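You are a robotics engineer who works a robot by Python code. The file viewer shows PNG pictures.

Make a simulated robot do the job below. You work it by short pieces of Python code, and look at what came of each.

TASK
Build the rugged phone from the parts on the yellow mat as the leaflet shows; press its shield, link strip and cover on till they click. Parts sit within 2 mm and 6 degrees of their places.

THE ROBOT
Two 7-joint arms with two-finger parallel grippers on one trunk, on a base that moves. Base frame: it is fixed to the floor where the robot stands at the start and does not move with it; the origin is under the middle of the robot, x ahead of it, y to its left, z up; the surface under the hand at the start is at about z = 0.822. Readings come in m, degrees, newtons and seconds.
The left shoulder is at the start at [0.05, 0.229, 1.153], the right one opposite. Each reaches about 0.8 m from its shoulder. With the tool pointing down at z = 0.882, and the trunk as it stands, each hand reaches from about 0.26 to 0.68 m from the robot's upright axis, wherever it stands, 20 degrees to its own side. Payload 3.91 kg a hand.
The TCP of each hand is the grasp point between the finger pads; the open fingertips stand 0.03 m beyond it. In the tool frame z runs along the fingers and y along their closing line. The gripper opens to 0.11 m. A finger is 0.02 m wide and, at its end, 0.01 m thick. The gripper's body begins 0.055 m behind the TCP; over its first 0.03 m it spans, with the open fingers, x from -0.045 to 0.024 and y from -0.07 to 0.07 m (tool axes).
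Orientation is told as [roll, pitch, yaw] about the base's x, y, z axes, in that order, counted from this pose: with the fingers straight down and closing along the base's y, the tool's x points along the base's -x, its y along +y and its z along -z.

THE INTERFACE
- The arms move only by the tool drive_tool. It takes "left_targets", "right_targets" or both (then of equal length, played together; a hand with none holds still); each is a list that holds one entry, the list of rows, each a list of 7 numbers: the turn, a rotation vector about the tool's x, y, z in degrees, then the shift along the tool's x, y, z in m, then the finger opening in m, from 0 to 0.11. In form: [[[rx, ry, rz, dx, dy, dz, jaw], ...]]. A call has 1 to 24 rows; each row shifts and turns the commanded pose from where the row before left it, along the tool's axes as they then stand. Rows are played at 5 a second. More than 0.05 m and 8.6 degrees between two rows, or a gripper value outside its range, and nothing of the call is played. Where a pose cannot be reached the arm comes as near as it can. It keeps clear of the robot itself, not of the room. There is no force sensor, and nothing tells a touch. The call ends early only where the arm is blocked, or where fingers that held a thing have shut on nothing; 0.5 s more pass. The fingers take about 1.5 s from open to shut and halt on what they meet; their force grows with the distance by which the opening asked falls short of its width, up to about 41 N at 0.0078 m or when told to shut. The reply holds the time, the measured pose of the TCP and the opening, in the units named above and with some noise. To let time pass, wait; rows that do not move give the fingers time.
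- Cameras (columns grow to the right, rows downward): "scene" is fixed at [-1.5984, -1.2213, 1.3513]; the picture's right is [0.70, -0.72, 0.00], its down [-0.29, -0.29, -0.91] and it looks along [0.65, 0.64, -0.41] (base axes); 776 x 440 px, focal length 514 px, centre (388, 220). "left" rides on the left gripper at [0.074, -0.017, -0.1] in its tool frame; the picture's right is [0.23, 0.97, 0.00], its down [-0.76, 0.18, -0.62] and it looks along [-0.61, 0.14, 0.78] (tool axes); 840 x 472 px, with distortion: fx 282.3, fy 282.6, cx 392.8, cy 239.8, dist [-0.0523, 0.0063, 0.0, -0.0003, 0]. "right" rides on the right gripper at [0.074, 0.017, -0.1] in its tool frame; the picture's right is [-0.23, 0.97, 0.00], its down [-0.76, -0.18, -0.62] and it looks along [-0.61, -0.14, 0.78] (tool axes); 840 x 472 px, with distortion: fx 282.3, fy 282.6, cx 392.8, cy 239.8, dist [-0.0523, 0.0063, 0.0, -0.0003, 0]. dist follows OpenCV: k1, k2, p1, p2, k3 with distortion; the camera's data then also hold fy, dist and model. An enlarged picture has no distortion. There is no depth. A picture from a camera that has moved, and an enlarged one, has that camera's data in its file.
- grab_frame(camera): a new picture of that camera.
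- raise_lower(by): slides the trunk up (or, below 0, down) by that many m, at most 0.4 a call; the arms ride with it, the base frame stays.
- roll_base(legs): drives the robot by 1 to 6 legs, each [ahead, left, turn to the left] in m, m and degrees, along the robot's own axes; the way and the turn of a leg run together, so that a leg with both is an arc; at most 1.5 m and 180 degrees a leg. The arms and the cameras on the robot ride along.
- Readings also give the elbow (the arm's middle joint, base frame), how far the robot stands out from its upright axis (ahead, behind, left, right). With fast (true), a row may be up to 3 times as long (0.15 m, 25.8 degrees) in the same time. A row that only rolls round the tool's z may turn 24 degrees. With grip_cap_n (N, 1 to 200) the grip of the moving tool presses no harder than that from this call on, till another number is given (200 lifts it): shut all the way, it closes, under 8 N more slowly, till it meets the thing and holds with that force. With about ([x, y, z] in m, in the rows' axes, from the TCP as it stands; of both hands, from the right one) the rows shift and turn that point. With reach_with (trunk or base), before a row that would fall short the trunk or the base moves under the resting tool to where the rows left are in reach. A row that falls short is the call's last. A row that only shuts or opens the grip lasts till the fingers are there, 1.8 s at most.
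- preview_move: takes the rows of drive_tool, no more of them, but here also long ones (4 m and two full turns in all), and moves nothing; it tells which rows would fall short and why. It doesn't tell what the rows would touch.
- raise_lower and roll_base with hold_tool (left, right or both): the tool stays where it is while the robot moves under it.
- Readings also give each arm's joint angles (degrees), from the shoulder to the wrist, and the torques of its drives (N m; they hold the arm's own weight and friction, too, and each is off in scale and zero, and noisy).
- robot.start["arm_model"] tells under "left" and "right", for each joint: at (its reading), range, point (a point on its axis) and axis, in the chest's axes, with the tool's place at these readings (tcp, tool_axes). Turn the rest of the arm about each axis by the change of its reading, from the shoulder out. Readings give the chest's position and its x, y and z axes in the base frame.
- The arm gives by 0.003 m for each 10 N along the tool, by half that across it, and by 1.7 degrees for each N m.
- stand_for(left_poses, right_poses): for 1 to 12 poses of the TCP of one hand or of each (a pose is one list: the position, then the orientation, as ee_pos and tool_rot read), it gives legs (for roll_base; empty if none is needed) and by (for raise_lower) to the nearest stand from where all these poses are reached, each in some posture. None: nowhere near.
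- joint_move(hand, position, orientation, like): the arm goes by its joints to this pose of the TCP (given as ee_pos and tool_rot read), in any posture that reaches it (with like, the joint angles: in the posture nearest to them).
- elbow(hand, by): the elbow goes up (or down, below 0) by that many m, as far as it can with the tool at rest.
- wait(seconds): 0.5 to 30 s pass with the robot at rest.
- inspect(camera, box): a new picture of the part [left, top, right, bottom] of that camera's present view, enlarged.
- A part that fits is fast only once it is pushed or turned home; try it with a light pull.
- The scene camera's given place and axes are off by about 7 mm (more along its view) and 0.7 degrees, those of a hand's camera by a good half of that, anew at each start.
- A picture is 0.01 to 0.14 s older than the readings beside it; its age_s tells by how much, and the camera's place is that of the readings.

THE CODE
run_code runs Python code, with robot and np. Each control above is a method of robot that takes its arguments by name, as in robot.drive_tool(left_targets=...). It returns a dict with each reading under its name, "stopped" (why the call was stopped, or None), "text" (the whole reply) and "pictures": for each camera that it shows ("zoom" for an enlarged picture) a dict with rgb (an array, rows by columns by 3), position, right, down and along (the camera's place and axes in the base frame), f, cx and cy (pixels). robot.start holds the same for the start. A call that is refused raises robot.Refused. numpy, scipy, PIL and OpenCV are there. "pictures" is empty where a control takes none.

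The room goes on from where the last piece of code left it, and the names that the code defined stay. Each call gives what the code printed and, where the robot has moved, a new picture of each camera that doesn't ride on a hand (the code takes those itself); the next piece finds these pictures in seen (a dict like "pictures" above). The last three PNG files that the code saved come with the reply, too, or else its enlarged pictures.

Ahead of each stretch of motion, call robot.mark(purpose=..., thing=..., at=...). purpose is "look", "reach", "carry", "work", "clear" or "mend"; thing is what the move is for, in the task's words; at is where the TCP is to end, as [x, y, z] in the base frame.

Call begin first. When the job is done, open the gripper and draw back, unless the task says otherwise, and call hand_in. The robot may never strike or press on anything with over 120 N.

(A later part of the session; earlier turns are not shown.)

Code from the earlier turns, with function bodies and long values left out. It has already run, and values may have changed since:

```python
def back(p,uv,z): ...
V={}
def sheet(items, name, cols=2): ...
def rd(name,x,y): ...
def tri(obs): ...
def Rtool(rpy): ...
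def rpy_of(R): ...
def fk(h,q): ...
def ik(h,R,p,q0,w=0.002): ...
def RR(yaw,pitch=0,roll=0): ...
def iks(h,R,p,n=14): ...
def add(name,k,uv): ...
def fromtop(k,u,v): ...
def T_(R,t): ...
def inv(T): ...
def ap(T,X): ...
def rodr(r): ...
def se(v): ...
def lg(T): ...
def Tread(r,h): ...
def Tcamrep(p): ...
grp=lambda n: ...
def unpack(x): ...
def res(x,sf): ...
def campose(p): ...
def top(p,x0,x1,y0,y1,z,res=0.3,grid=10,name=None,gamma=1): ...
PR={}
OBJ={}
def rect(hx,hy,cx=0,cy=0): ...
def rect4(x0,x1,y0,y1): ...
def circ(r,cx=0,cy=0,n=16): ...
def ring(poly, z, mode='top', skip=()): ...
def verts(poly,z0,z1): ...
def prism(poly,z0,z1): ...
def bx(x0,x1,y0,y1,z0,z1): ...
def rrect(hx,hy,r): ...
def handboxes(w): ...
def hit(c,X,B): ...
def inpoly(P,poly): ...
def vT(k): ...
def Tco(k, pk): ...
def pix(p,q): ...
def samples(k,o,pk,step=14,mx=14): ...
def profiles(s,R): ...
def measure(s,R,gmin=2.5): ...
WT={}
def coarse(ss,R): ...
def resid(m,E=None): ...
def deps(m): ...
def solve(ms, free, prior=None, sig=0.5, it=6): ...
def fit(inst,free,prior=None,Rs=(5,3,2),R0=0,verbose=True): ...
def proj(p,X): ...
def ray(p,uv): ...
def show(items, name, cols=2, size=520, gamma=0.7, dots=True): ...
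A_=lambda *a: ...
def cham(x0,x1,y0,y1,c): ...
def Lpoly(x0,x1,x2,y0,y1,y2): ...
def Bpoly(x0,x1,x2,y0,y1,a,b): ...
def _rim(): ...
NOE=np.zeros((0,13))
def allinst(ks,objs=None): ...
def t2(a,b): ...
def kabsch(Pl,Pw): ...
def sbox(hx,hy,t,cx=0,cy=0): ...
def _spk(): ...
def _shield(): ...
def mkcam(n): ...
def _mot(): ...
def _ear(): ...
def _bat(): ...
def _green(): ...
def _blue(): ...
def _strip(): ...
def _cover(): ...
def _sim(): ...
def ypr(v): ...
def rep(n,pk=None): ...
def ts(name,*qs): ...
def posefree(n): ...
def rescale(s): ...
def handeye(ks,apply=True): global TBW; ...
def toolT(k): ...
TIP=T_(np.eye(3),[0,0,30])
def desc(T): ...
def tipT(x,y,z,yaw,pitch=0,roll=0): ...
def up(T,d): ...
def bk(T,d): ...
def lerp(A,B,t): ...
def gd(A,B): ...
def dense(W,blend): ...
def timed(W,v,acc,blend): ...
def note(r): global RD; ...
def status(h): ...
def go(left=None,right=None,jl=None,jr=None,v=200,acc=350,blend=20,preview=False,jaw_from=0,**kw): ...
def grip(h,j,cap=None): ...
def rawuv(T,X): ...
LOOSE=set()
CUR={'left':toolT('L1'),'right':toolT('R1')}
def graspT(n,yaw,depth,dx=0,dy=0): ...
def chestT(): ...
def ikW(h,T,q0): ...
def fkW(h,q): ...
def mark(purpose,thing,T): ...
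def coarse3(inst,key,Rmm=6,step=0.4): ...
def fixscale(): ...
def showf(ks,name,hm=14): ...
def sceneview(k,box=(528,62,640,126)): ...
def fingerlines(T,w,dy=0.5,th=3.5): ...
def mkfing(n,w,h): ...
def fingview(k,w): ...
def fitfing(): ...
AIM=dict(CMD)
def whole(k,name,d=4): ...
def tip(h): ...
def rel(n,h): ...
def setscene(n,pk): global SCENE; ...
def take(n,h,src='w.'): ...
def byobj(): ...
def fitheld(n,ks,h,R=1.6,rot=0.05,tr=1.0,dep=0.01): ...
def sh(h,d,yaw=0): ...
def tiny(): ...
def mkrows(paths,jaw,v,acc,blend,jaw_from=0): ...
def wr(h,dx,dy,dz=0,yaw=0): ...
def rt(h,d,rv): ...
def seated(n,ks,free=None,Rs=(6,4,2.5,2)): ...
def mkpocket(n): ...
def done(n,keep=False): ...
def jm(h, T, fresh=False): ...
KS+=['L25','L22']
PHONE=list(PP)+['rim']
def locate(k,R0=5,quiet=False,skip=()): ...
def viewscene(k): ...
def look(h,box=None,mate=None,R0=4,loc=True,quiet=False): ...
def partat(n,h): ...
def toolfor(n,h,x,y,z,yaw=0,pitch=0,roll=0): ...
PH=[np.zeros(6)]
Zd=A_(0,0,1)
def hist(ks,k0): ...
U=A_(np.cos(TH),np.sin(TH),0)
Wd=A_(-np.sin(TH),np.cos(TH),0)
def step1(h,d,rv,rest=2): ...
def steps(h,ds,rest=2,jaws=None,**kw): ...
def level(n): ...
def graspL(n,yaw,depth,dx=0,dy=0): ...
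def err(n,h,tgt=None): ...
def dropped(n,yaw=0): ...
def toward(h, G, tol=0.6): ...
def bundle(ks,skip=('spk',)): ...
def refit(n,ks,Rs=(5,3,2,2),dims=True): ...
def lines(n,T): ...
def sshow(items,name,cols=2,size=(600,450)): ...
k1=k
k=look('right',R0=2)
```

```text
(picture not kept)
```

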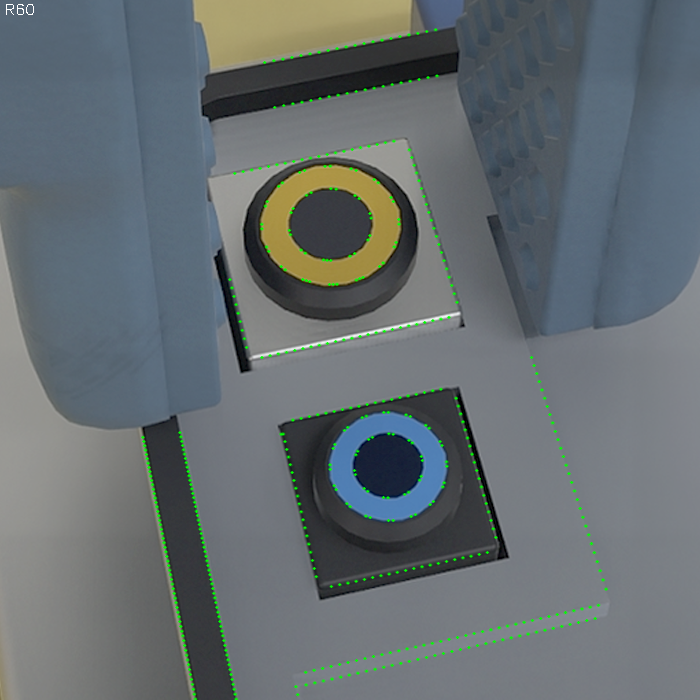

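```python
PR['p.gcam'][3:]=[67.4,24.5,0.6]; seated('gcam',[k],free=[2,3,4])
setscene('gcam','gone'); setscene('bcam','gone')
G=graspT('blue',0,1.0,dx=-1.5); print(desc(G)); mark('reach','blue board',G)
go(right=[up(CUR['right'],22),bk(G,45),bk(G,9)],jr=30,v=190,acc=400,blend=16,jaw_from=2)
k=look('right',R0=5); KS.append(k); refit('blue',KS); rel('blue','right'); byobj(); show([(k,PR['w.blue'][3:],26),('R54',PR['w.green'][3:],45)],'a',2,(800,700))
```

```text
fit n 59/59 med 0.24 in1 0.73
gcam pos [67.34 24.57  0.6 ] ypr [1.4 0.  0. ] dim [6.91 6.68 4.42 2.67 2.67]
tip [ -77.48 -157.92  -21.01] ypr [13.4  15.25  0.27]
right read tip [ -74.09 -157.46   -9.67] ypr [13.69 15.3   0.4 ] w 29.8 q [  83   40 -101  108  -87   86 -126] t 75.7
R61 n 275/307 med 0.31 in1 0.91 tip [ -72.56 -157.3   -10.7 ] ypr [13.66 15.22  0.21] | vs aim [2.6  0.11 1.63] [-0.05 -0.04  0.28] | vs cmd [ 1.19 -0.57  1.3 ] | frame yaw,x,y [-0.09  0.3  -0.1 ]
fit n 485/528 med 0.28 in1 0.85
blue pos [ -75.82 -157.53  -20.43] ypr [13.35 15.3   0.2 ] dim [13.98 10.97  4.99  1.    8.28 -0.14  2.87  6.08]
tool in blue tip [ 0.54 -0.49 10.24] ypr [ 0.3  -0.08 -0.08]
{'blue': (110, 0.19)}
at 76 s; pictures: scene, z.png, a.png
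```

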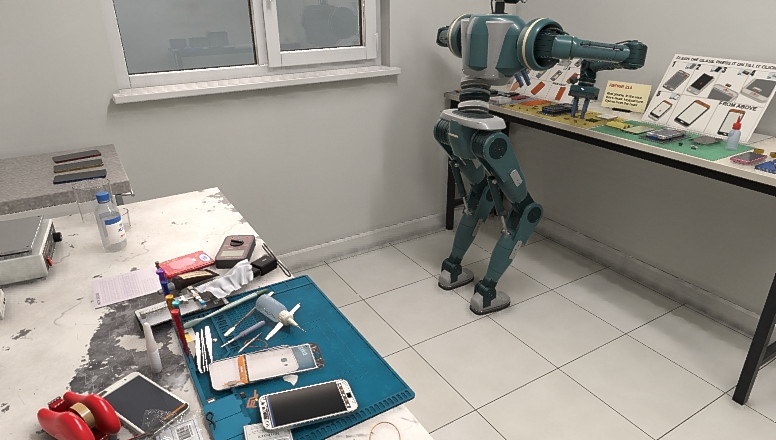

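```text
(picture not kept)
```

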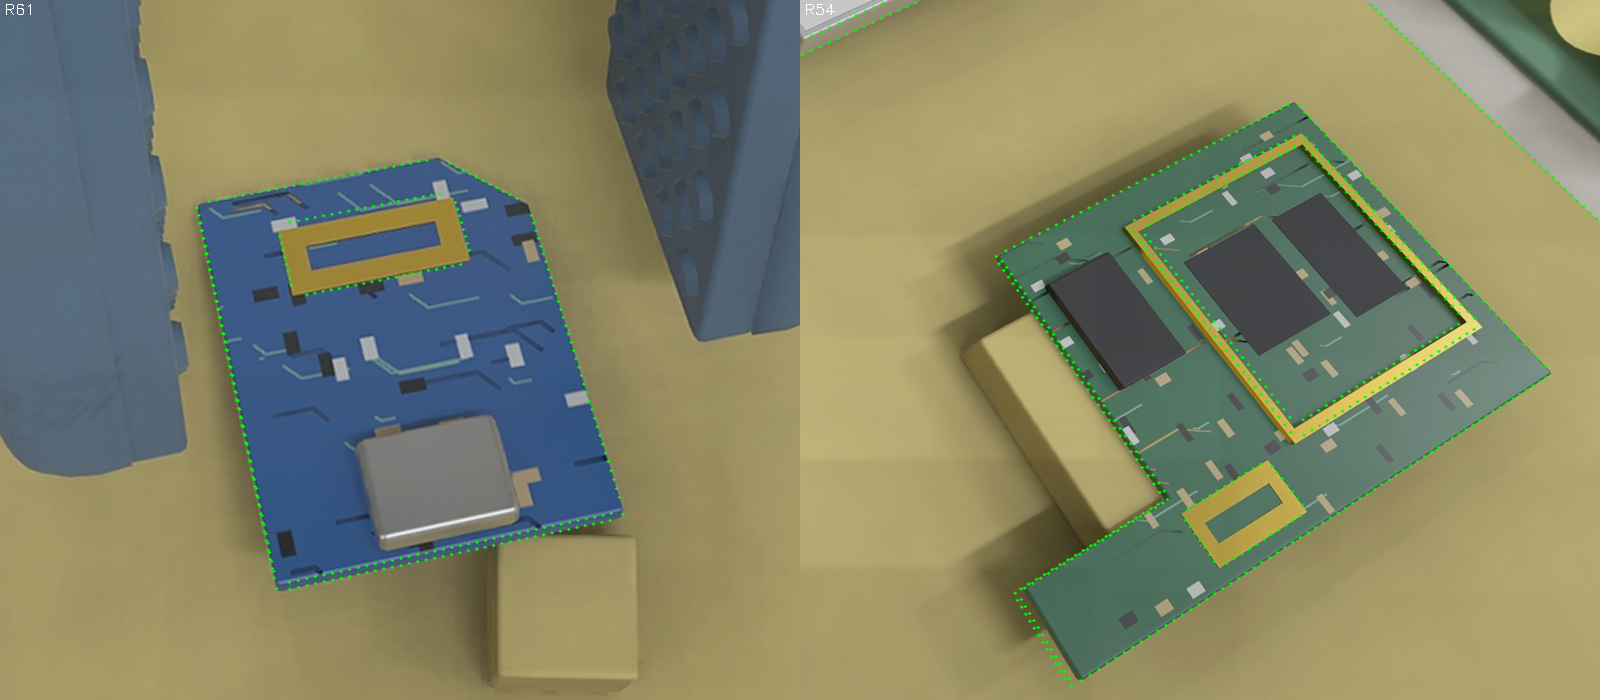

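```python
src=r'''
def _green():
    hx,hy,x1,y1,t=PR['green'][:5]; g=PR['green'][5:]
    return np.r_[prism(Lpoly(-hx,x1,hx,-hy,y1,hy),-t,0),ring(rect(g[2],g[3],g[0],g[1]),g[9],'flat'),ring(rect(g[2]-g[4],g[3]-g[4],g[0],g[1]),g[9],'flat'),ring(rect(g[7],g[8],g[5],g[6]),g[10],'flat')],[bx(-hx,hx,-hy,y1,-t,0),bx(-hx,x1,-hy,hy,-t,0)],None
def _blue():
    hx,hy,c,t,gx,gy,ga,gb,gz,gw=PR['blue']
    return np.r_[prism(cham(-hx,hx,-hy,hy,c),-t,0),ring(rect(ga,gb,gx,gy),gz,'flat'),ring(rect(ga-gw,gb-gw,gx,gy),gz,'flat')],[bx(-hx,hx-c,-hy,hy,-t,0),bx(-hx,hx,-hy+c,hy,-t,0)],None
OBJ['green']=_green; OBJ['blue']=_blue
def mkblock(n,*d):
    PR[n]=A_(*d); WT[n]=0.7
    OBJ[n]=lambda:(np.r_[ring(rect4(*PR[n][:4]),PR[n][4]),ring(rect4(*PR[n][:4]),-25,'front'),verts(rect4(*PR[n][:4]),-25,PR[n][4])],[bx(*PR[n][:4],-25,PR[n][4])],None)
def addstatic(n,ks):
    setscene(n,None)
    for k in ks: V[k]['scene']=[s for s in V[k]['scene'] if s[0]!=n]+[(n,None)]
'''
open('lib13.py','w').write(src); exec(src)
PR['green']=A_(17.5,33.5,-9.5,14.5,1, 1.5,-16.5,12.5,14.5,1.1,-13.5,8.5,2.5,6,0.9,0.15); PR['w.green']=A_(0,0,0,-19.45,-190.4,-17)
PR['blue']=A_(14,11,5,1,8,0,2.5,6,0.15,1.5)
BL=dict(bkA=(-22,-8.5,-116.2,-100.3,-18),bkB=(-86.2,-70.2,-116.2,-100.2,-18),bkC=(-96.4,-87.8,-172.8,-164.3,-18),bkD=(-95.4,-88.8,-219.9,-213.3,-18),bkE=(36.7,93.5,108.6,115.2,-18))
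for n,d in BL.items():
    mkblock(n,*d); addstatic(n,KS); fit(allinst(KS,[n]),{n:None},Rs=(5,3,2)); print(n,np.round(PR[n],2))
refit('green',KS); refit('blue',KS); bundle(KS); bundle(KS); rep('blue'); rep('green')
locate(k,0); byobj(); rel('blue','right')
G=graspT('blue',0,0.8,dx=-1.5)
go(right=toward('right',G),v=50,acc=150)
k1=k; k=look('right',R0=3); rel('blue','right'); hist((k,),k1); show([(k,PR['w.blue'][3:],26)],'a',1,(700,600))
```

```text
fit n 369/390 med 0.35 in1 0.88
bkA [ -21.78   -8.19 -116.    -99.94  -18.02]
fit n 332/362 med 0.26 in1 0.92
bkB [ -86.01  -70.04 -116.31  -99.74  -18.19]
fit n 115/121 med 0.42 in1 0.94
bkC [ -96.28  -87.79 -172.22 -163.67  -18.17]
fit n 108/133 med 0.37 in1 0.95
bkD [ -95.35  -88.68 -219.34 -212.63  -18.24]
fit n 289/313 med 0.27 in1 0.85
bkE [ 37.05  92.9  108.97 114.9  -18.32]
fit n 1637/1789 med 0.25 in1 0.95
green pos [ -19.44 -190.47  -16.91] ypr [-0.01  0.    0.  ] dim [ 17.5   33.45  -9.48  14.45   1.     1.49 -16.59  12.44  14.44   1.09 -13.52   8.48   2.55   6.05   0.95   0.23]
fit n 566/595 med 0.19 in1 0.91
blue pos [ -75.82 -157.54  -20.46] ypr [13.35 15.34  0.23] dim [13.98 10.98  4.98  1.    7.99 -0.01  2.56  6.07  0.23  1.62]
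fit n 15932/16739 med 0.20 in1 0.95
fit n 15932/16740 med 0.19 in1 0.95
blue pos [ -75.8  -157.54  -20.45] ypr [13.37 15.32  0.21] dim [13.97 10.98  4.98  1.    7.98 -0.    2.55  6.07  0.25  1.62]
green pos [ -19.42 -190.47  -16.9 ] ypr [-0.  0.  0.] dim [ 17.5   33.45  -9.49  14.45   1.     1.49 -16.59  12.44  14.44   1.09 -13.52   8.48   2.55   6.05   0.96   0.24]
R61 n 450/474 med 0.21 in1 0.97 tip [ -72.54 -157.31  -10.63] ypr [13.7  15.29  0.24] | vs aim [2.63 0.11 1.69] [-0.03  0.03  0.3 ] | vs cmd [ 1.22 -0.57  1.36] | frame yaw,x,y [0.04 0.26 0.15]
{'pU': (1, 0.4), 'rim': (12, 0.37), 'screw': (10, 0.19), 'mat': (56, 0.27), 'blue': (128, 0.15), 'green': (67, 0.16), 'pK': (34, 0.12), 'bkB': (73, 0.27), 'bkC': (35, 0.36), 'bkD': (34, 0.29)}
tool in blue tip [ 0.52 -0.48 10.32] ypr [ 0.32 -0.03 -0.06]
right read tip [ -79.62 -157.22  -20.17] ypr [13.69 15.3   0.4 ] w 29.8 q [  82   40 -101  109  -89   85 -126] t 76.8
R62 n 407/427 med 0.27 in1 0.96 tip [ -79.22 -157.59  -21.61] ypr [13.68 15.32  0.24] | vs aim [-1.8   0.34 -0.79] [-0.01  0.03 -0.02] | vs cmd [-0.57 -0.21  0.57] | frame yaw,x,y [0.05 0.28 0.15]
tool in blue tip [-2.9   0.74 -2.  ] ypr [ 0.3   0.01 -0.06]
R62 uwz act [ -3.69   5.55 -10.98] [ 0.02  0.02 -0.02] cmd [ -3.09   3.85 -10.19] [0. 0. 0.] [13.06, 0.29, 5.35, 0.47, 0.21, 0.18, 0.04]
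at 77 s; pictures: scene, z.png, a.png
```

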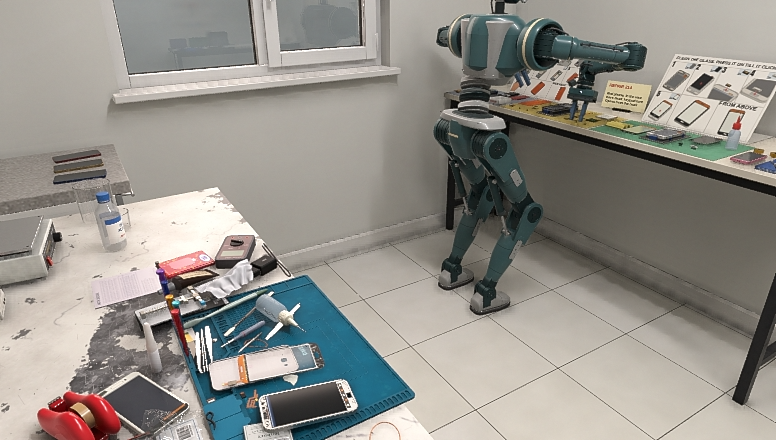

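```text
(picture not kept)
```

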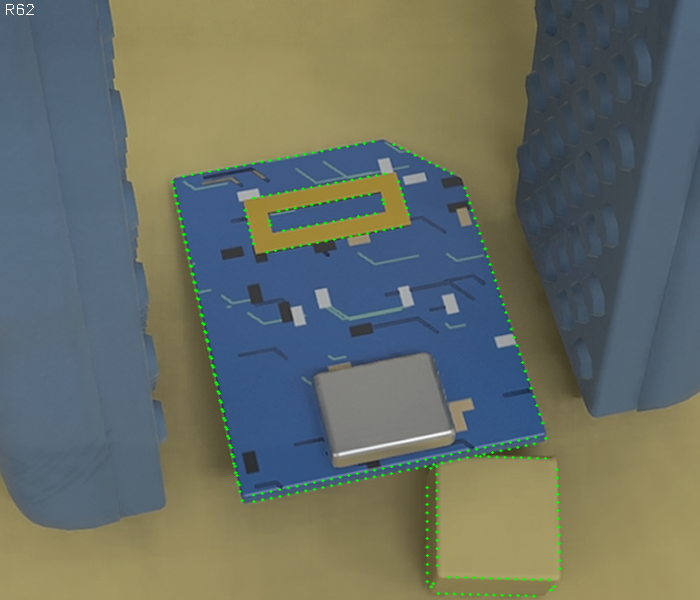

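```python
KS.append(k); PH[0]=A_(0,0,0,0.3,-0.3,0)
k1=k; steps('right',[0.9*Zd-0.8*Wd,0.7*Zd-0.6*Wd])
k=look('right',R0=2); rel('blue','right'); hist((k,),k1)
```

```text
right read tip [ -78.06 -157.65  -17.87] ypr [13.69 15.3   0.4 ] w 29.8 q [  82   40 -101  109  -89   85 -126] t 77.7
R63 n 422/433 med 0.30 in1 0.95 tip [ -78.07 -158.26  -19.66] ypr [13.68 15.34  0.2 ] | vs aim [-0.05  0.06  0.35] [-0.04  0.01  0.01] | vs cmd [-0.62 -0.16  0.91] | frame yaw,x,y [-0.12  0.34 -0.16]
tool in blue tip [-2.49 -0.17  0.13] ypr [ 0.3   0.03 -0.1 ]
R63 uwz act [ 0.05 -1.32  1.94] [-0.01  0.04  0.01] cmd [ 0.  -1.4  1.6] [0. 0. 0.] [13.45, 1.28, 5.43, 0.81, 0.24, 0.2, 0.06]
at 78 s; pictures: scene, z.png
```

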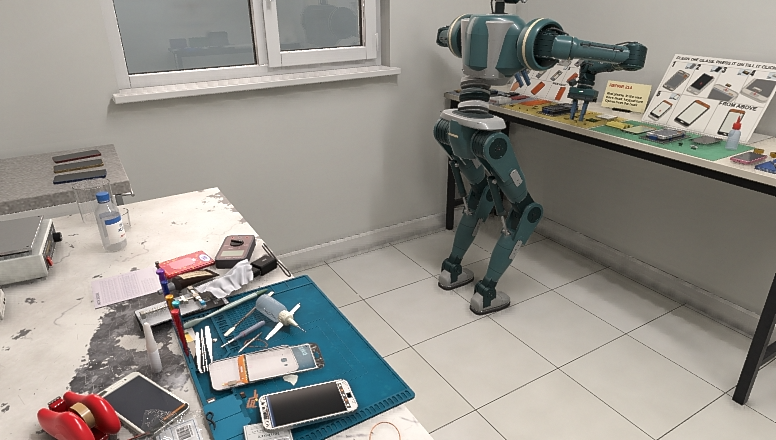

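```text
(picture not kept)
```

```python
k1=k; steps('right',[-0.85*Zd])
k=look('right',R0=2); rel('blue','right'); hist((k,),k1)
```

```text
right read tip [ -78.45 -158.98  -18.67] ypr [13.69 15.3   0.4 ] w 29.8 q [  82   40 -101  108  -89   85 -126] t 78.4
R64 n 421/435 med 0.28 in1 0.95 tip [ -78.08 -158.23  -20.19] ypr [13.68 15.31  0.23] | vs aim [-0.01  0.02  0.32] [ 0.04 -0.03 -0.01] | vs cmd [-0.63 -0.13  1.24] | frame yaw,x,y [-0.14  0.35 -0.12]
tool in blue tip [-2.35 -0.15 -0.38] ypr [ 0.3  -0.01 -0.07]
R64 uwz act [-0.01  0.02 -0.52] [-0.01 -0.05 -0.01] cmd [-0.   -0.   -0.85] [-0. -0. -0.] [12.75, 0.12, 5.39, 0.49, 0.21, 0.16, 0.06]
at 78 s; pictures: scene, z.png
```

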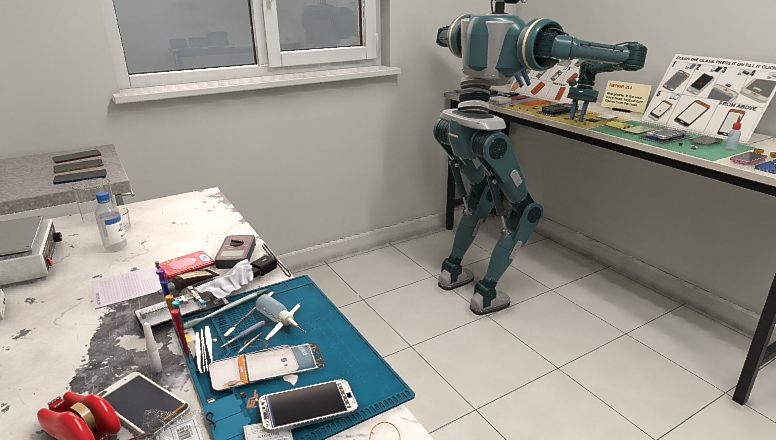

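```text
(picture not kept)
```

```python
k1=k; steps('right',[-0.85*Zd])
k=look('right',R0=2); rel('blue','right'); hist((k,),k1)
```

```text
right read tip [ -77.79 -158.3   -20.07] ypr [13.69 15.3   0.4 ] w 29.8 q [  82   40 -101  108  -89   85 -126] t 79.1
R65 n 419/437 med 0.26 in1 0.96 tip [ -78.08 -158.2   -21.25] ypr [13.69 15.3   0.24] | vs aim [-0.01  0.03 -0.21] [ 0.01 -0.    0.01] | vs cmd [-0.63 -0.1   1.03] | frame yaw,x,y [-0.13  0.36 -0.09]
tool in blue tip [-2.07 -0.11 -1.4 ] ypr [ 0.31 -0.01 -0.06]
R65 uwz act [ 0.02  0.02 -1.06] [ 0.01 -0.01  0.01] cmd [-0.   -0.   -0.85] [ 0.  0. -0.] [12.99, 0.52, 5.31, 0.56, 0.18, 0.16, 0.06]
at 79 s; pictures: scene, z.png
```

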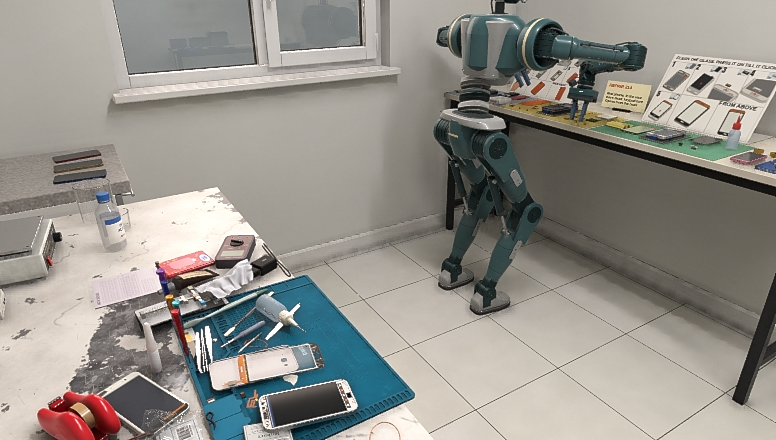

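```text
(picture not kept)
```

```python
grip('right',19,cap=3); LOOSE.add('blue')
k1=k; k=look('right',R0=2); rel('blue','right'); hist((k,),k1); take('blue','right'); viewscene(k); fitheld('blue',[k],'right',rot=0.5,dep=0.05); show([(k,PR['w.blue'][3:],24)],'a',1,(700,600))
```

```text
right read tip [ -77.79 -158.3   -19.97] ypr [13.69 15.3   0.4 ] w 21.5 q [  82   40 -101  108  -89   85 -126] t 80.8
R66 n 296/314 med 0.30 in1 0.95 tip [ -78.09 -158.19  -21.24] ypr [13.7  15.31  0.25] | vs aim [-0.01  0.05 -0.2 ] [0.02 0.01 0.01] | vs cmd [-0.64 -0.09  1.04] | frame yaw,x,y [-0.12  0.36 -0.07]
tool in blue tip [-2.08 -0.1  -1.39] ypr [ 0.32 -0.   -0.05]
R66 uwz act [0.01 0.   0.01] [0.01 0.   0.  ] cmd [0. 0. 0.] [0. 0. 0.] [12.97, 0.74, 5.33, 0.55, 0.17, 0.17, 0.05]
held n 84/84 med 0.14 in1 0.98 | tool in part tip [-2.22  0.13 -1.38] ypr [-0.34  0.07  0.12]
part in frame [ -75.64 -157.81  -20.49] ypr [14.18 15.24  0.22]
at 81 s; pictures: scene, z.png, a.png
```

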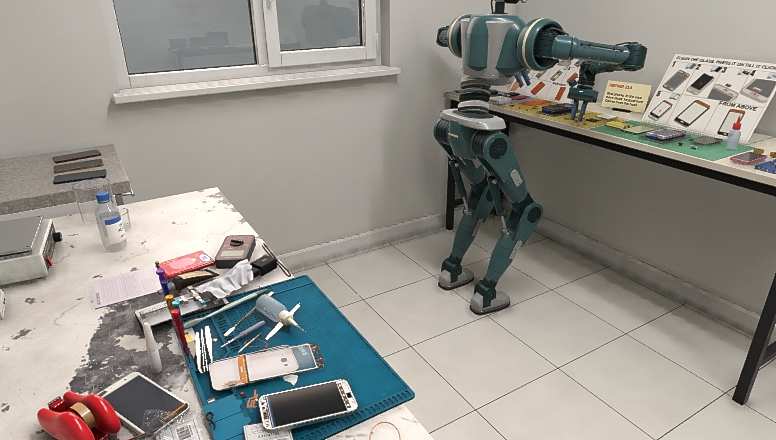

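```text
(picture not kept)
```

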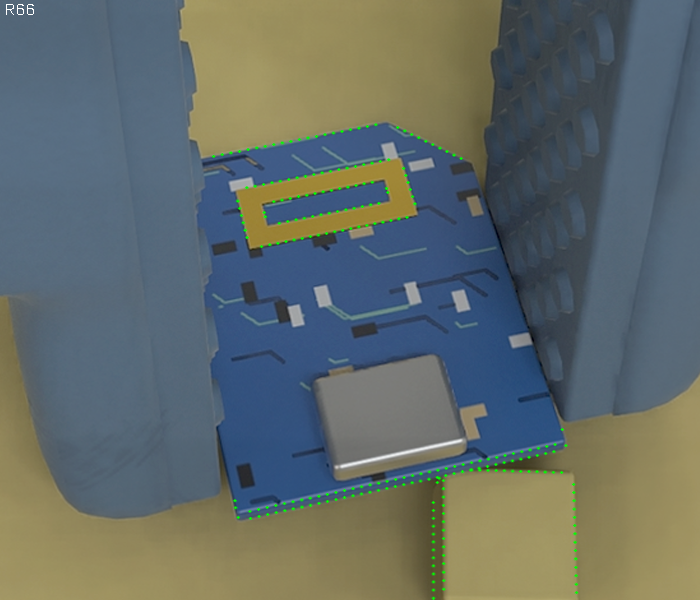

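```python
PH[0]=A_(0,0,0,0.3,-0.3,0)
P=toolfor('blue','right',-62,8,1.4+4.5); mark('carry','blue board',up(P,-4))
go(right=[up(CUR['right'],42),up(P,15),P],v=170,acc=350,blend=14)
k=look('right'); fitheld('blue',[k],'right',rot=0.3); e=err('blue','right'); show([(k,tip('right'),26)],'a',1,(700,600))
```

```text
right read tip [-63.64   8.79   3.57] ypr [-0.61  0.1  -0.  ] w 21.6 q [ 84  15 -99 104 -98  81 -89] t 83.1
R67 n 573/615 med 0.33 in1 0.88 tip [-64.17   7.91   2.86] ypr [-0.64  0.08  0.03] | vs aim [-0.24  0.08 -1.65] [-0.09  0.01 -0.3 ] | vs cmd [-0.88 -0.08 -0.17] | frame yaw,x,y [-0.02  0.28  0.03]
held n 83/84 med 0.20 in1 0.98 | tool in part tip [-2.25  0.15 -1.39] ypr [-0.38  0.03  0.14]
part in frame [-62.2    7.7    4.25] ypr [-0.24  0.05 -0.11]
part in frame [-62.2    7.7    4.25] ypr [-0.24  0.05 -0.11]
bottom err xyz [-0.2  -0.3   3.25] uw [-0.36  0.02]
at 83 s; pictures: scene, z.png, a.png
```

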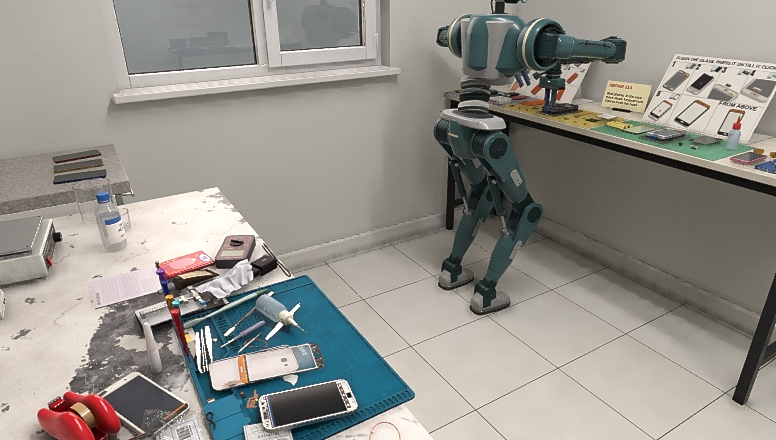

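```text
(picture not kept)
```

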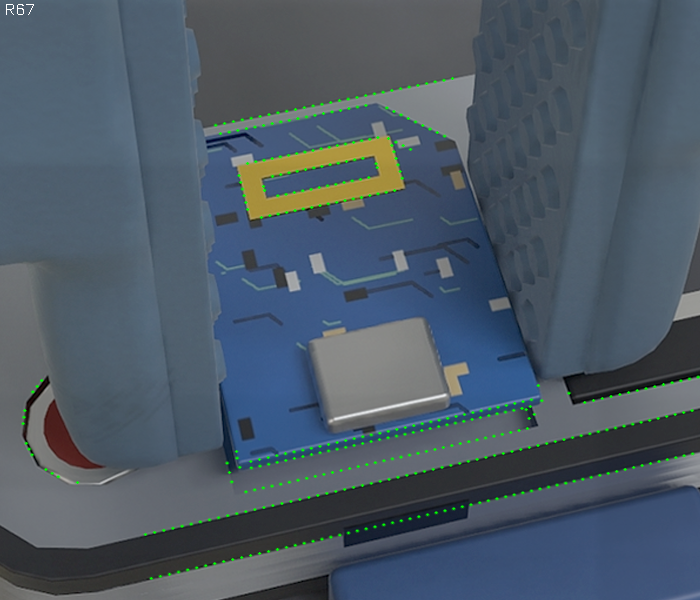

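```python
def phoneonly(k,n,h):
    v0=PR['v.'+k].copy(); c0=CUR[h]; inst=[i for i in allinst([k]) if i[1] in PHONE]
    o=fit(inst,{'v.'+k:None},Rs=(3,2),verbose=False); CUR[h]=toolT(k); print('frame only:',o); e=err(n,h); PR['v.'+k]=v0; V[k]['T']=vT(k); CUR[h]=c0; return e
k1=k; steps('right',[-1.2*Zd+0.1*U,-0.8*Zd+0.1*U])
k=look('right',R0=2); byobj(); e=err('blue','right'); phoneonly(k,'blue','right'); hist((k1,k),k1)
```

```text
right read tip [-64.95   7.64   2.97] ypr [-0.61  0.2  -0.  ] w 21.6 q [ 84  15 -99 104 -98  81 -89] t 84.0
R68 n 577/616 med 0.29 in1 0.88 tip [-63.78   7.53   1.62] ypr [-0.61  0.08 -0.03] | vs aim [ 0.28 -0.55  0.76] [-0.06  0.01  0.03] | vs cmd [-0.59 -0.62  0.59] | frame yaw,x,y [0.06 0.27 0.16]
{'pB': (5, 0.33), 'pU': (16, 0.11), 'rim': (32, 0.31), 'screw': (20, 0.24), 'mat': (5, 1.17), 'green': (171, 0.12), 'shield': (112, 0.3), 'strip': (13, 0.46), 'cover': (22, 0.38), 'pK': (26, 0.12), 'pV': (9, 0.58), 'bkA': (43, 0.6), 'bkB': (65, 0.51), 'bkC': (38, 0.49)}
part in frame [-61.79   7.28   3.  ] ypr [-0.28  0.06 -0.17]
bottom err xyz [ 0.21 -0.72  2.  ] uw [-0.51 -0.55]
frame only: n 89/93 med 0.12 in1 0.97
part in frame [-61.79   7.28   3.05] ypr [-0.36 -0.05 -0.17]
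bottom err xyz [ 0.21 -0.72  2.05] uw [-0.51 -0.55]
R67 uwz act [0. 0. 0.] [0. 0. 0.] cmd [0. 0. 0.] [0. 0. 0.] [13.97, 0.41, 5.72, 0.4, 0.03, 0.05, 0.02]
R68 uwz act [-0.09 -0.51 -1.24] [-0.03  0.05  0.03] cmd [ 0.2  0.  -2. ] [ 0. -0.  0.] [13.67, -0.53, 5.82, 0.34, -0.01, 0.05, 0.04]
at 84 s; pictures: scene, z.png
```

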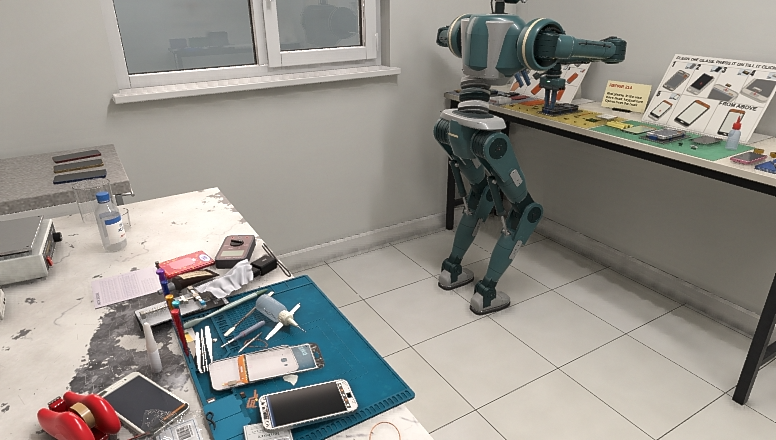

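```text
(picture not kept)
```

```python
k1=k; steps('right',[0.9*Wd+0.2*U-0.5*Zd])
k=look('right',R0=2); e=err('blue','right'); hist((k1,k),k1)
```

```text
right read tip [-64.42   9.22   1.07] ypr [-0.61  0.2  -0.  ] w 21.6 q [ 84  15 -99 104 -98  81 -89] t 84.7
R69 n 565/605 med 0.28 in1 0.89 tip [-64.27   8.97   0.54] ypr [-0.58  0.08 -0.03] | vs aim [ 0.18  0.8  -0.58] [-0.   -0.01  0.03] | vs cmd [-0.41  0.18  0.01] | frame yaw,x,y [0.1  0.26 0.22]
part in frame [-62.26   8.71   1.92] ypr [-0.3   0.05 -0.17]
bottom err xyz [-0.26  0.71  0.92] uw [0.47 0.59]
R68 uwz act [0. 0. 0.] [0. 0. 0.] cmd [0. 0. 0.] [0. 0. 0.] [13.67, -0.53, 5.82, 0.34, -0.01, 0.05, 0.04]
R69 uwz act [ 0.98  1.17 -1.08] [-0.01 -0.    0.03] cmd [ 0.2  0.9 -0.5] [0. 0. 0.] [13.81, -0.09, 5.9, 0.42, -0.02, 0.0, 0.06]
at 85 s; pictures: scene, z.png
```

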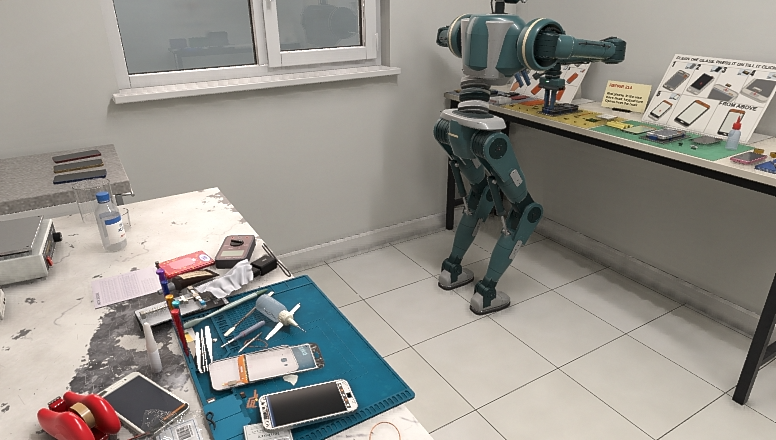

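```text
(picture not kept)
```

```python
k1=k; grip('right',25.5); dropped('blue')
k=look('right',R0=2); hist((k,),k1)
def inframe(n): 
    W=inv(se(PH[0]))@se(PR['p.'+n]); print(n,'in frame',np.round(W[:3,3],2),np.round(ypr(lg(W)),2))
coarse3([(k,'blue','p.blue')],'p.blue',1.2,0.2); seated('blue',[k],Rs=(8,6,4,2.5,2)); inframe('blue')
show([(k,[-62,8,0],24)],'a',1,(800,700),gamma=0.6)
```

```text
right read tip [-64.52   9.2    1.07] ypr [-0.61  0.2  -0.  ] w 25.5 q [ 84  15 -99 104 -98  81 -89] t 85.8
R70 n 530/568 med 0.30 in1 0.89 tip [-64.32   8.97   0.53] ypr [-0.58  0.09 -0.04] | vs aim [ 0.13  0.8  -0.59] [-0.01  0.01  0.03] | vs cmd [-0.46  0.18  0.01] | frame yaw,x,y [-0.11  0.08  0.24]
R70 uwz act [-0.02  0.04 -0.  ] [0.01 0.02 0.01] cmd [0. 0. 0.] [0. 0. 0.] [13.72, -0.04, 5.76, 0.24, 0.01, 0.04, 0.05]
Traceback (most recent call last):
  File "code91", line 6, in <module>
    coarse3([(k,'blue','p.blue')],'p.blue',1.2,0.2); seated('blue',[k],Rs=(8,6,4,2.5,2)); inframe('blue')
                                                     ~~~~~~^^^^^^^^^^^^^^^^^^^^^^^^^^^^^
ValueError: need at least one array to concatenate
at 86 s; pictures: scene, z.png
```

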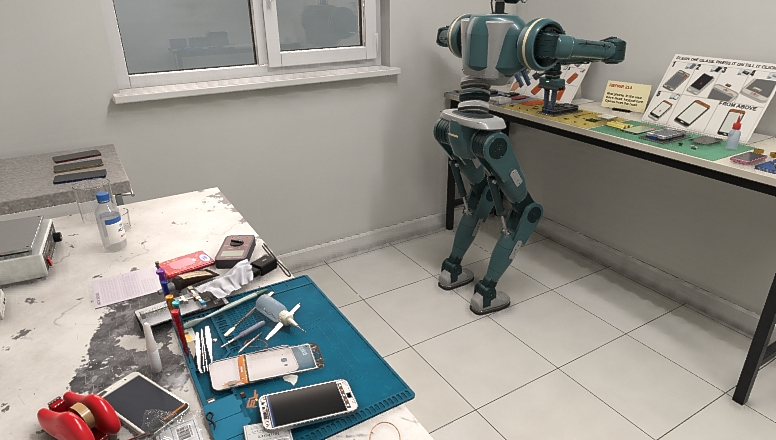

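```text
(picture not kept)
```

```python
OBJ['body']=lambda:(NOE,[bx(-80.6,80.6,-38.6,38.6,-19,-3.5),bx(81.3,90,-14.5,14.5,-19,-4),bx(-90,-81.3,-14.5,14.5,-19,-4),bx(-97,97,-51,51,-26,-19.8)]+[bx(a-3,a+3,b-3,b+3,-19,-4) for a in(22,-45) for b in(-42.3,42.3)],None)
dropped('blue'); PR['p.blue'][3]-=0.2; PR['p.blue'][4]+=0.3
show([(k,[-62,8,0],22)],'a',1,(900,800),gamma=0.6,dots=False)
seated('blue',[k],Rs=(8,6,4,2.5,2)); inframe('blue')
show([(k,[-62,8,0],22)],'b',1,(700,600),gamma=0.6)
```

```text
fit n 104/119 med 0.38 in1 0.89
blue pos [-61.74   8.5   -1.01] ypr [-0.49  0.06 -0.68] dim [13.97 10.98  4.98  1.    7.98 -0.    2.55  6.07  0.25  1.62]
blue in frame [-61.84   8.14  -1.01] [-0.38  0.06 -0.68]
at 86 s; pictures: a.png, b.png
```

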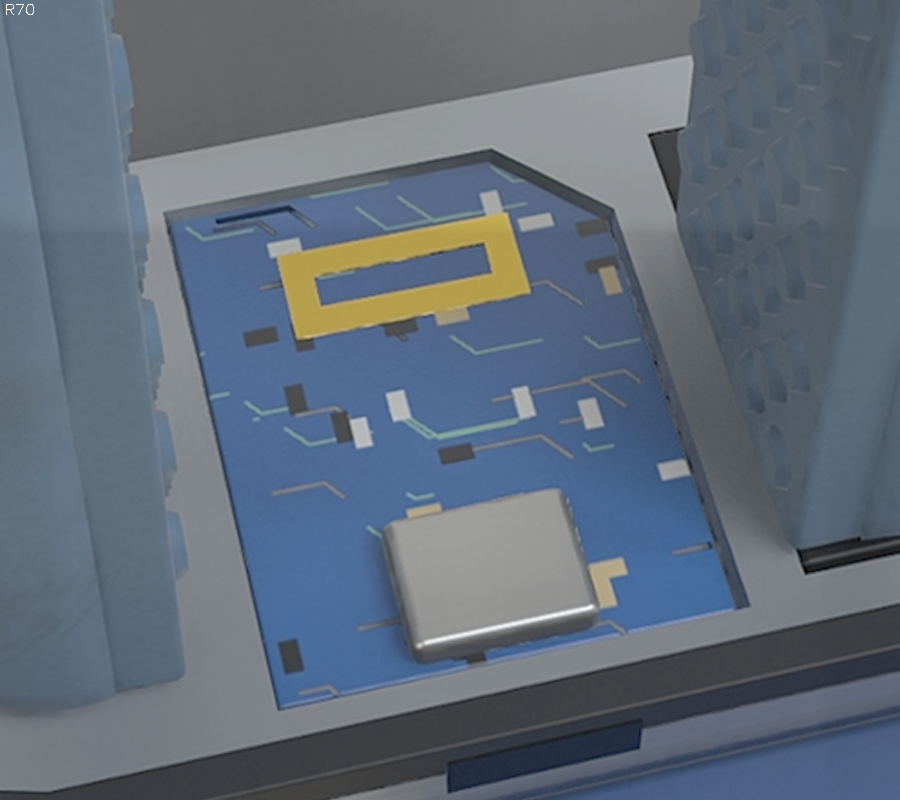

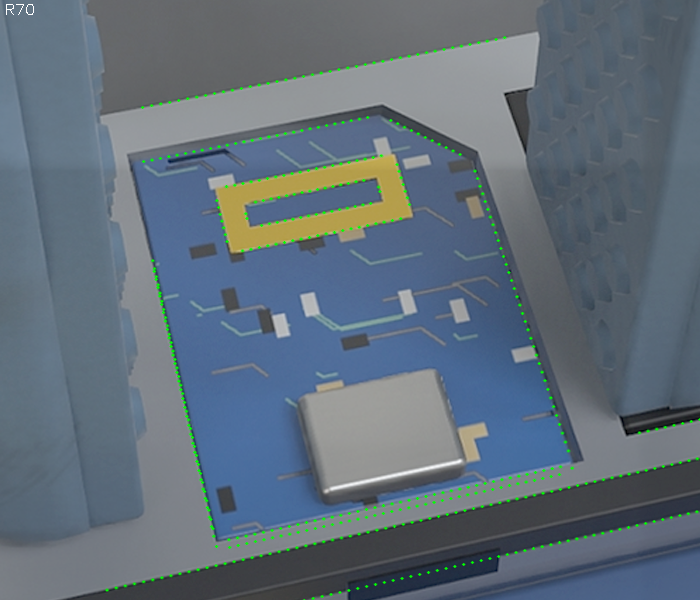

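```python
done('blue'); PH[0]=A_(0,0,0.05,0.27,0.22,0)
G=graspL('green',-90,1.0,dy=-7.5); mark('reach','green board',G)
go(right=[up(CUR['right'],20),up(G,42),up(G,7)],jr=44,v=200,acc=400,blend=14,jaw_from=2)
k=look('right',R0=5); KS.append(k); byobj(); refit('green',KS); rel('green','right')
```

```text
right read tip [ -17.52 -198.52  -10.13] ypr [-89.91   0.1    0.1 ] w 43.7 q [  83   50 -100  111  -99   78  -28] t 89.5
R71 n 605/654 med 0.28 in1 0.89 tip [ -17.85 -197.93   -9.37] ypr [-89.92   0.11  -0.06] | vs aim [1.57 0.04 1.53] [0.11 0.06 0.08] | vs cmd [0.23 0.02 1.59] | frame yaw,x,y [0.05 0.27 0.22]
{'mat': (61, 0.53), 'green': (244, 0.28), 'bat': (106, 0.37), 'bkA': (37, 0.11), 'bkB': (85, 0.22), 'bkC': (44, 0.21), 'bkD': (28, 0.29)}
fit n 1927/2110 med 0.20 in1 0.95
green pos [ -19.43 -190.45  -16.87] ypr [-0.  0.  0.] dim [ 17.48  33.44  -9.56  14.45   1.     1.5  -16.6   12.44  14.44   1.09 -13.51   8.46   2.55   6.05   0.93   0.2 ]
tool in green tip [ 1.58 -7.48  7.5 ] ypr [-89.92   0.11  -0.06]
at 90 s; pictures: scene, z.png
```

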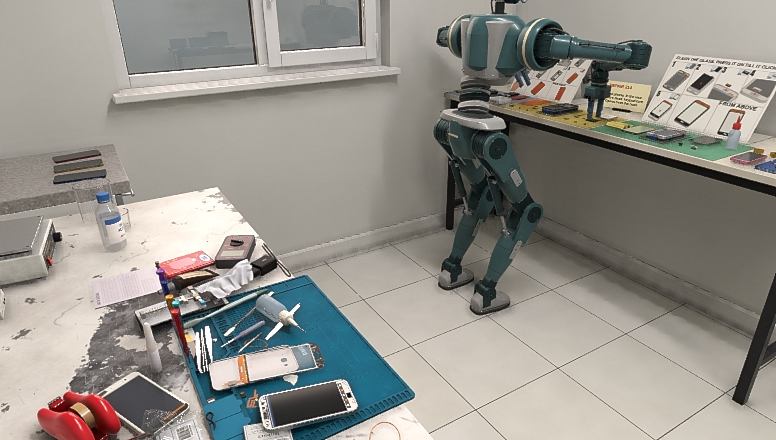

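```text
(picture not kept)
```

```python
def approach(h,G,gain=0.7,zc=0.7,v=50):
    d=(G@TIP)[:3,3]-tip(h); e=(CUR[h]@TIP-AIM[h]@TIP)[:3,3]; d[:2]+=(1-gain)*e[:2]; d[2]+=zc
    T=toward(h,G); T=T_(np.eye(3),tip(h)+d-(T@TIP)[:3,3])@T
    go(**{h:T},v=v,acc=150)
G=graspL('green',-90,1.15,dy=-7.5); approach('right',G)
k1=k; k=look('right',R0=3); rel('green','right'); hist((k,),k1); show([(k,PR['w.green'][3:],45)],'a',1,(700,700))
```

```text
right read tip [ -19.74 -198.14  -17.73] ypr [-89.91   0.1    0.  ] w 43.7 q [  82   49 -100  110 -100   77  -28] t 90.6
R72 n 602/653 med 0.28 in1 0.89 tip [ -19.23 -197.52  -18.7 ] ypr [-89.9    0.1   -0.08] | vs aim [-0.27  0.42 -1.38] [-0.01  0.02  0.02] | vs cmd [-0.05  0.46  0.21] | frame yaw,x,y [0.05 0.27 0.22]
tool in green tip [ 0.2  -7.07 -1.83] ypr [-89.9    0.1   -0.08]
R72 uwz act [-0.35  1.39 -9.33] [0.01 0.01 0.02] cmd [-0.59  0.93 -7.95] [-0. -0.  0.] [13.19, 0.69, 5.71, 0.47, 0.01, 0.03, 0.06]
at 91 s; pictures: scene, z.png, a.png
```

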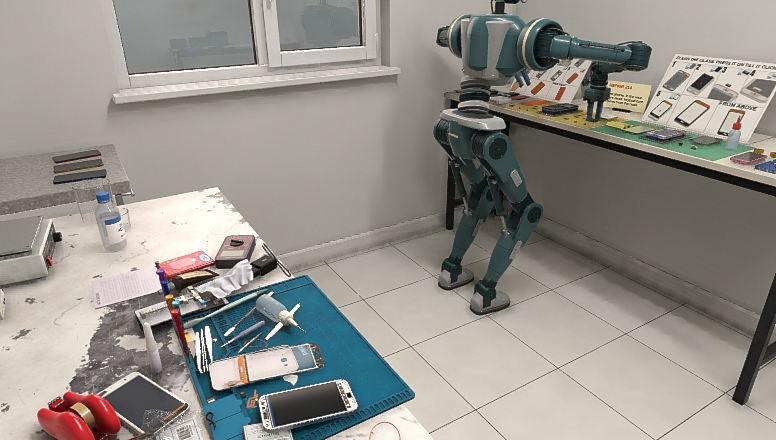

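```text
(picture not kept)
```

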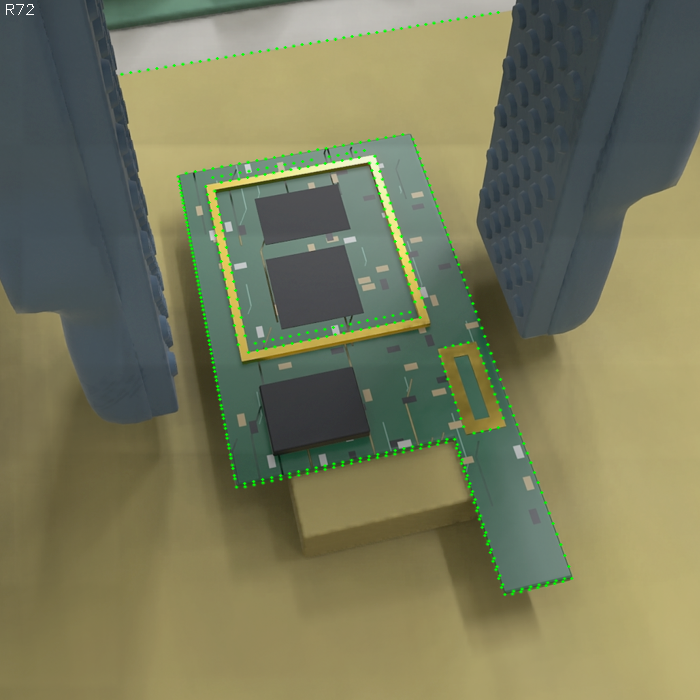

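```python
KS.append(k); PR['green'][6]=-15.5; refit('green',KS,Rs=(3,2,2)); bundle(KS); rep('green'); locate(k,0); rel('green','right')
grip('right',32,cap=4); LOOSE.add('green')
k1=k; k=look('right',R0=2); rel('green','right'); hist((k,),k1); take('green','right'); viewscene(k); fitheld('green',[k],'right',rot=0.3,dep=0.05); show([(k,PR['w.green'][3:],45)],'a',1,(700,700))
```

```text
fit n 2375/2381 med 0.20 in1 0.96
green pos [ -19.43 -190.45  -16.86] ypr [-0.01  0.    0.  ] dim [ 17.49  33.44  -9.57  14.45   1.     1.5  -15.51  12.44  14.44   1.1  -13.51   8.45   2.56   6.05   0.92   0.2 ]
fit n 17597/18295 med 0.20 in1 0.95
green pos [ -19.43 -190.45  -16.9 ] ypr [-0.01  0.    0.  ] dim [ 17.49  33.44  -9.57  14.45   1.     1.5  -15.5   12.44  14.44   1.1  -13.51   8.46   2.56   6.04   0.93   0.22]
R72 n 634/653 med 0.20 in1 0.92 tip [ -19.24 -197.52  -18.73] ypr [-89.88   0.08  -0.07] | vs aim [-0.28  0.42 -1.42] [-0.03  0.    0.04] | vs cmd [-0.06  0.45  0.17] | frame yaw,x,y [0.05 0.27 0.22]
tool in green tip [ 0.2  -7.08 -1.84] ypr [-89.87   0.08  -0.07]
right read tip [ -19.71 -198.05  -17.63] ypr [-89.91   0.1    0.1 ] w 34.7 q [  82   49 -100  110 -100   77  -28] t 92.1
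R73 n 373/392 med 0.22 in1 0.92 tip [ -19.25 -197.42  -18.6 ] ypr [-89.86   0.09  -0.04] | vs aim [-0.29  0.52 -1.28] [-0.02 -0.03  0.06] | vs cmd [-0.07  0.56  0.31] | frame yaw,x,y [0.05 0.27 0.22]
tool in green tip [ 0.19 -6.97 -1.7 ] ypr [-89.85   0.09  -0.04]
R73 uwz act [0.07 0.07 0.14] [-0.02 -0.02  0.02] cmd [0. 0. 0.] [0. 0. 0.] [12.8, 0.79, 5.55, 0.47, -0.01, 0.0, 0.05]
held n 241/241 med 0.17 in1 0.95 | tool in part tip [ 0.08 -6.94 -1.71] ypr [-89.9    0.14  -0.36]
part in frame [ -19.77 -190.68  -16.89] ypr [-0.01 -0.32 -0.05]
at 92 s; pictures: scene, z.png, a.png
```

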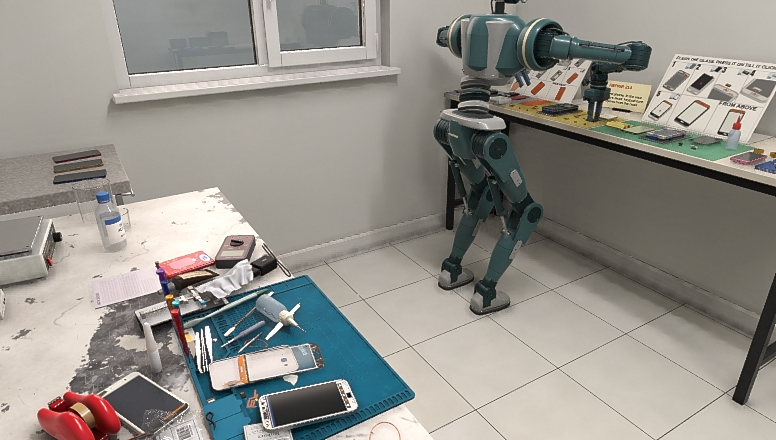

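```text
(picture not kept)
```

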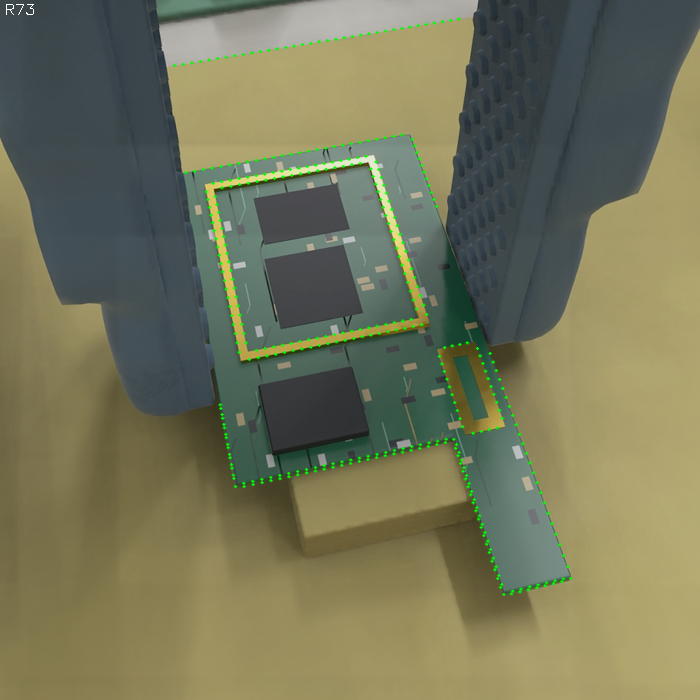

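```python
P=toolfor('green','right',49.5,-0.5,1.75+5.5); P=sh('right',(P@TIP)[:3,3]-tip('right')); mark('carry','green board',up(P,-5))
go(right=[up(CUR['right'],40),up(P,15),P],v=170,acc=350,blend=14)
k=look('right'); byobj(); fitheld('green',[k],'right',rot=0.3); e=err('green','right'); show([(k,tip('right')+[0,7,0],48)],'a',1,(700,700))
```

```text
right read tip [48.9  -7.4   5.37] ypr [-89.91   0.1    0.  ] w 34.7 q [ 83  13 -95  80 -96  82 -22] t 94.6
R74 n 497/499 med 0.26 in1 0.96 tip [50.55 -6.94  4.58] ypr [-89.86   0.06  -0.05] | vs aim [ 0.69  0.23 -0.96] [-0.03  0.01  0.  ] | vs cmd [ 0.99  0.62 -0.41] | frame yaw,x,y [-0.15  0.14  0.17]
{'pM': (34, 0.19), 'pB': (63, 0.07), 'rim': (171, 0.39), 'screw': (20, 0.31), 'mat': (32, 0.25), 'strip': (43, 0.42), 'pK': (55, 0.27), 'pV': (20, 0.2), 'pU': (59, 0.18)}
held n 237/241 med 0.12 in1 0.95 | tool in part tip [ 0.08 -6.94 -1.71] ypr [-89.91   0.13  -0.53]
part in frame [50.31 -0.05  6.28] ypr [ 0.19 -0.48 -0.07]
part in frame [50.31 -0.05  6.28] ypr [ 0.19 -0.48 -0.07]
bottom err xyz [0.82 0.45 5.28] uw [ 0.81 -0.46]
at 95 s; pictures: scene, z.png, a.png
```

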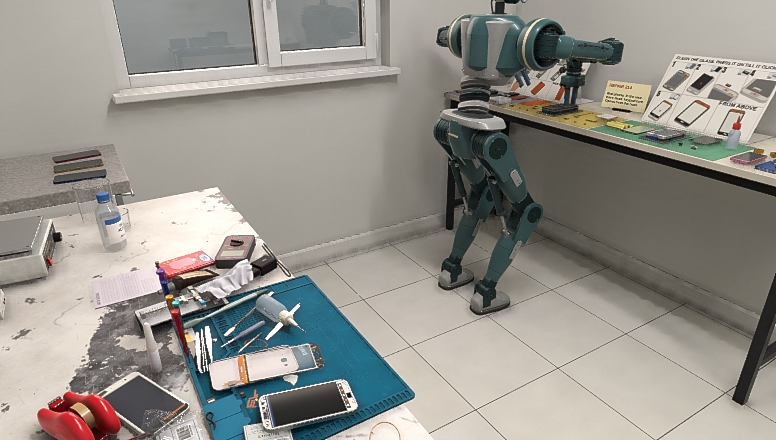

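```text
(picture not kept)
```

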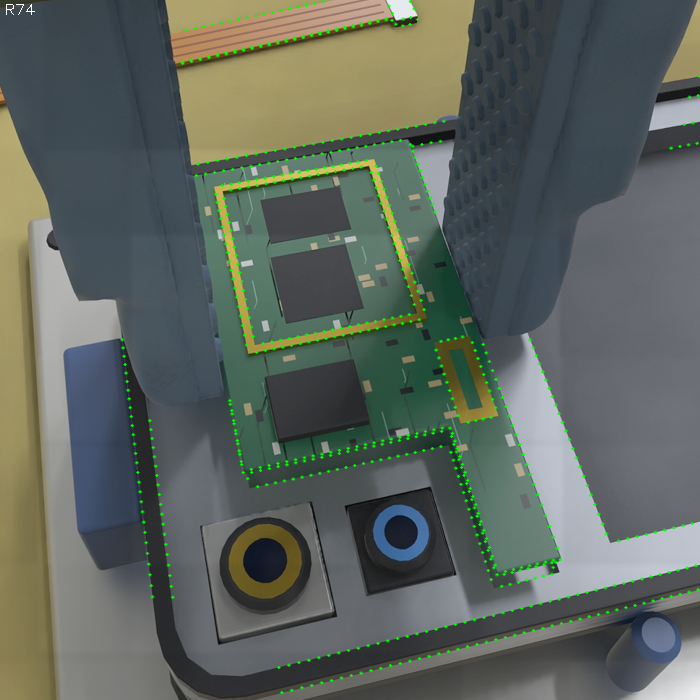

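```python
k1=k; steps('right',[[-0.55,-0.3,-1.0],[-0.3,-0.15,-1.2],[0,0,-0.9]])
k=look('right',R0=2); e=err('green','right'); hist((k1,k),k1)
```

```text
right read tip [49.02 -8.68  3.17] ypr [-89.91   0.1   -0.2 ] w 34.7 q [ 83  13 -95  80 -96  82 -22] t 95.7
R75 n 504/505 med 0.26 in1 0.97 tip [49.77 -8.    2.19] ypr [-89.89   0.07  -0.07] | vs aim [ 0.07 -0.6   0.71] [ 0.    0.02 -0.03] | vs cmd [1.06 0.02 0.3 ] | frame yaw,x,y [-0.16  0.11  0.16]
part in frame [49.57 -1.08  3.89] ypr [ 0.17 -0.46 -0.06]
bottom err xyz [ 0.07 -0.58  2.89] uw [-0.46 -0.37]
R74 uwz act [0. 0. 0.] [0. 0. 0.] cmd [0. 0. 0.] [0. 0. 0.] [16.27, 0.37, 5.76, 0.28, -0.02, 0.03, 0.08]
R75 uwz act [-1.3   0.11 -2.39] [ 0.02  0.01 -0.03] cmd [-0.83  0.49 -3.1 ] [ 0.  0. -0.] [16.15, -0.53, 5.84, -0.06, -0.01, 0.01, 0.06]
at 96 s; pictures: scene, z.png
```

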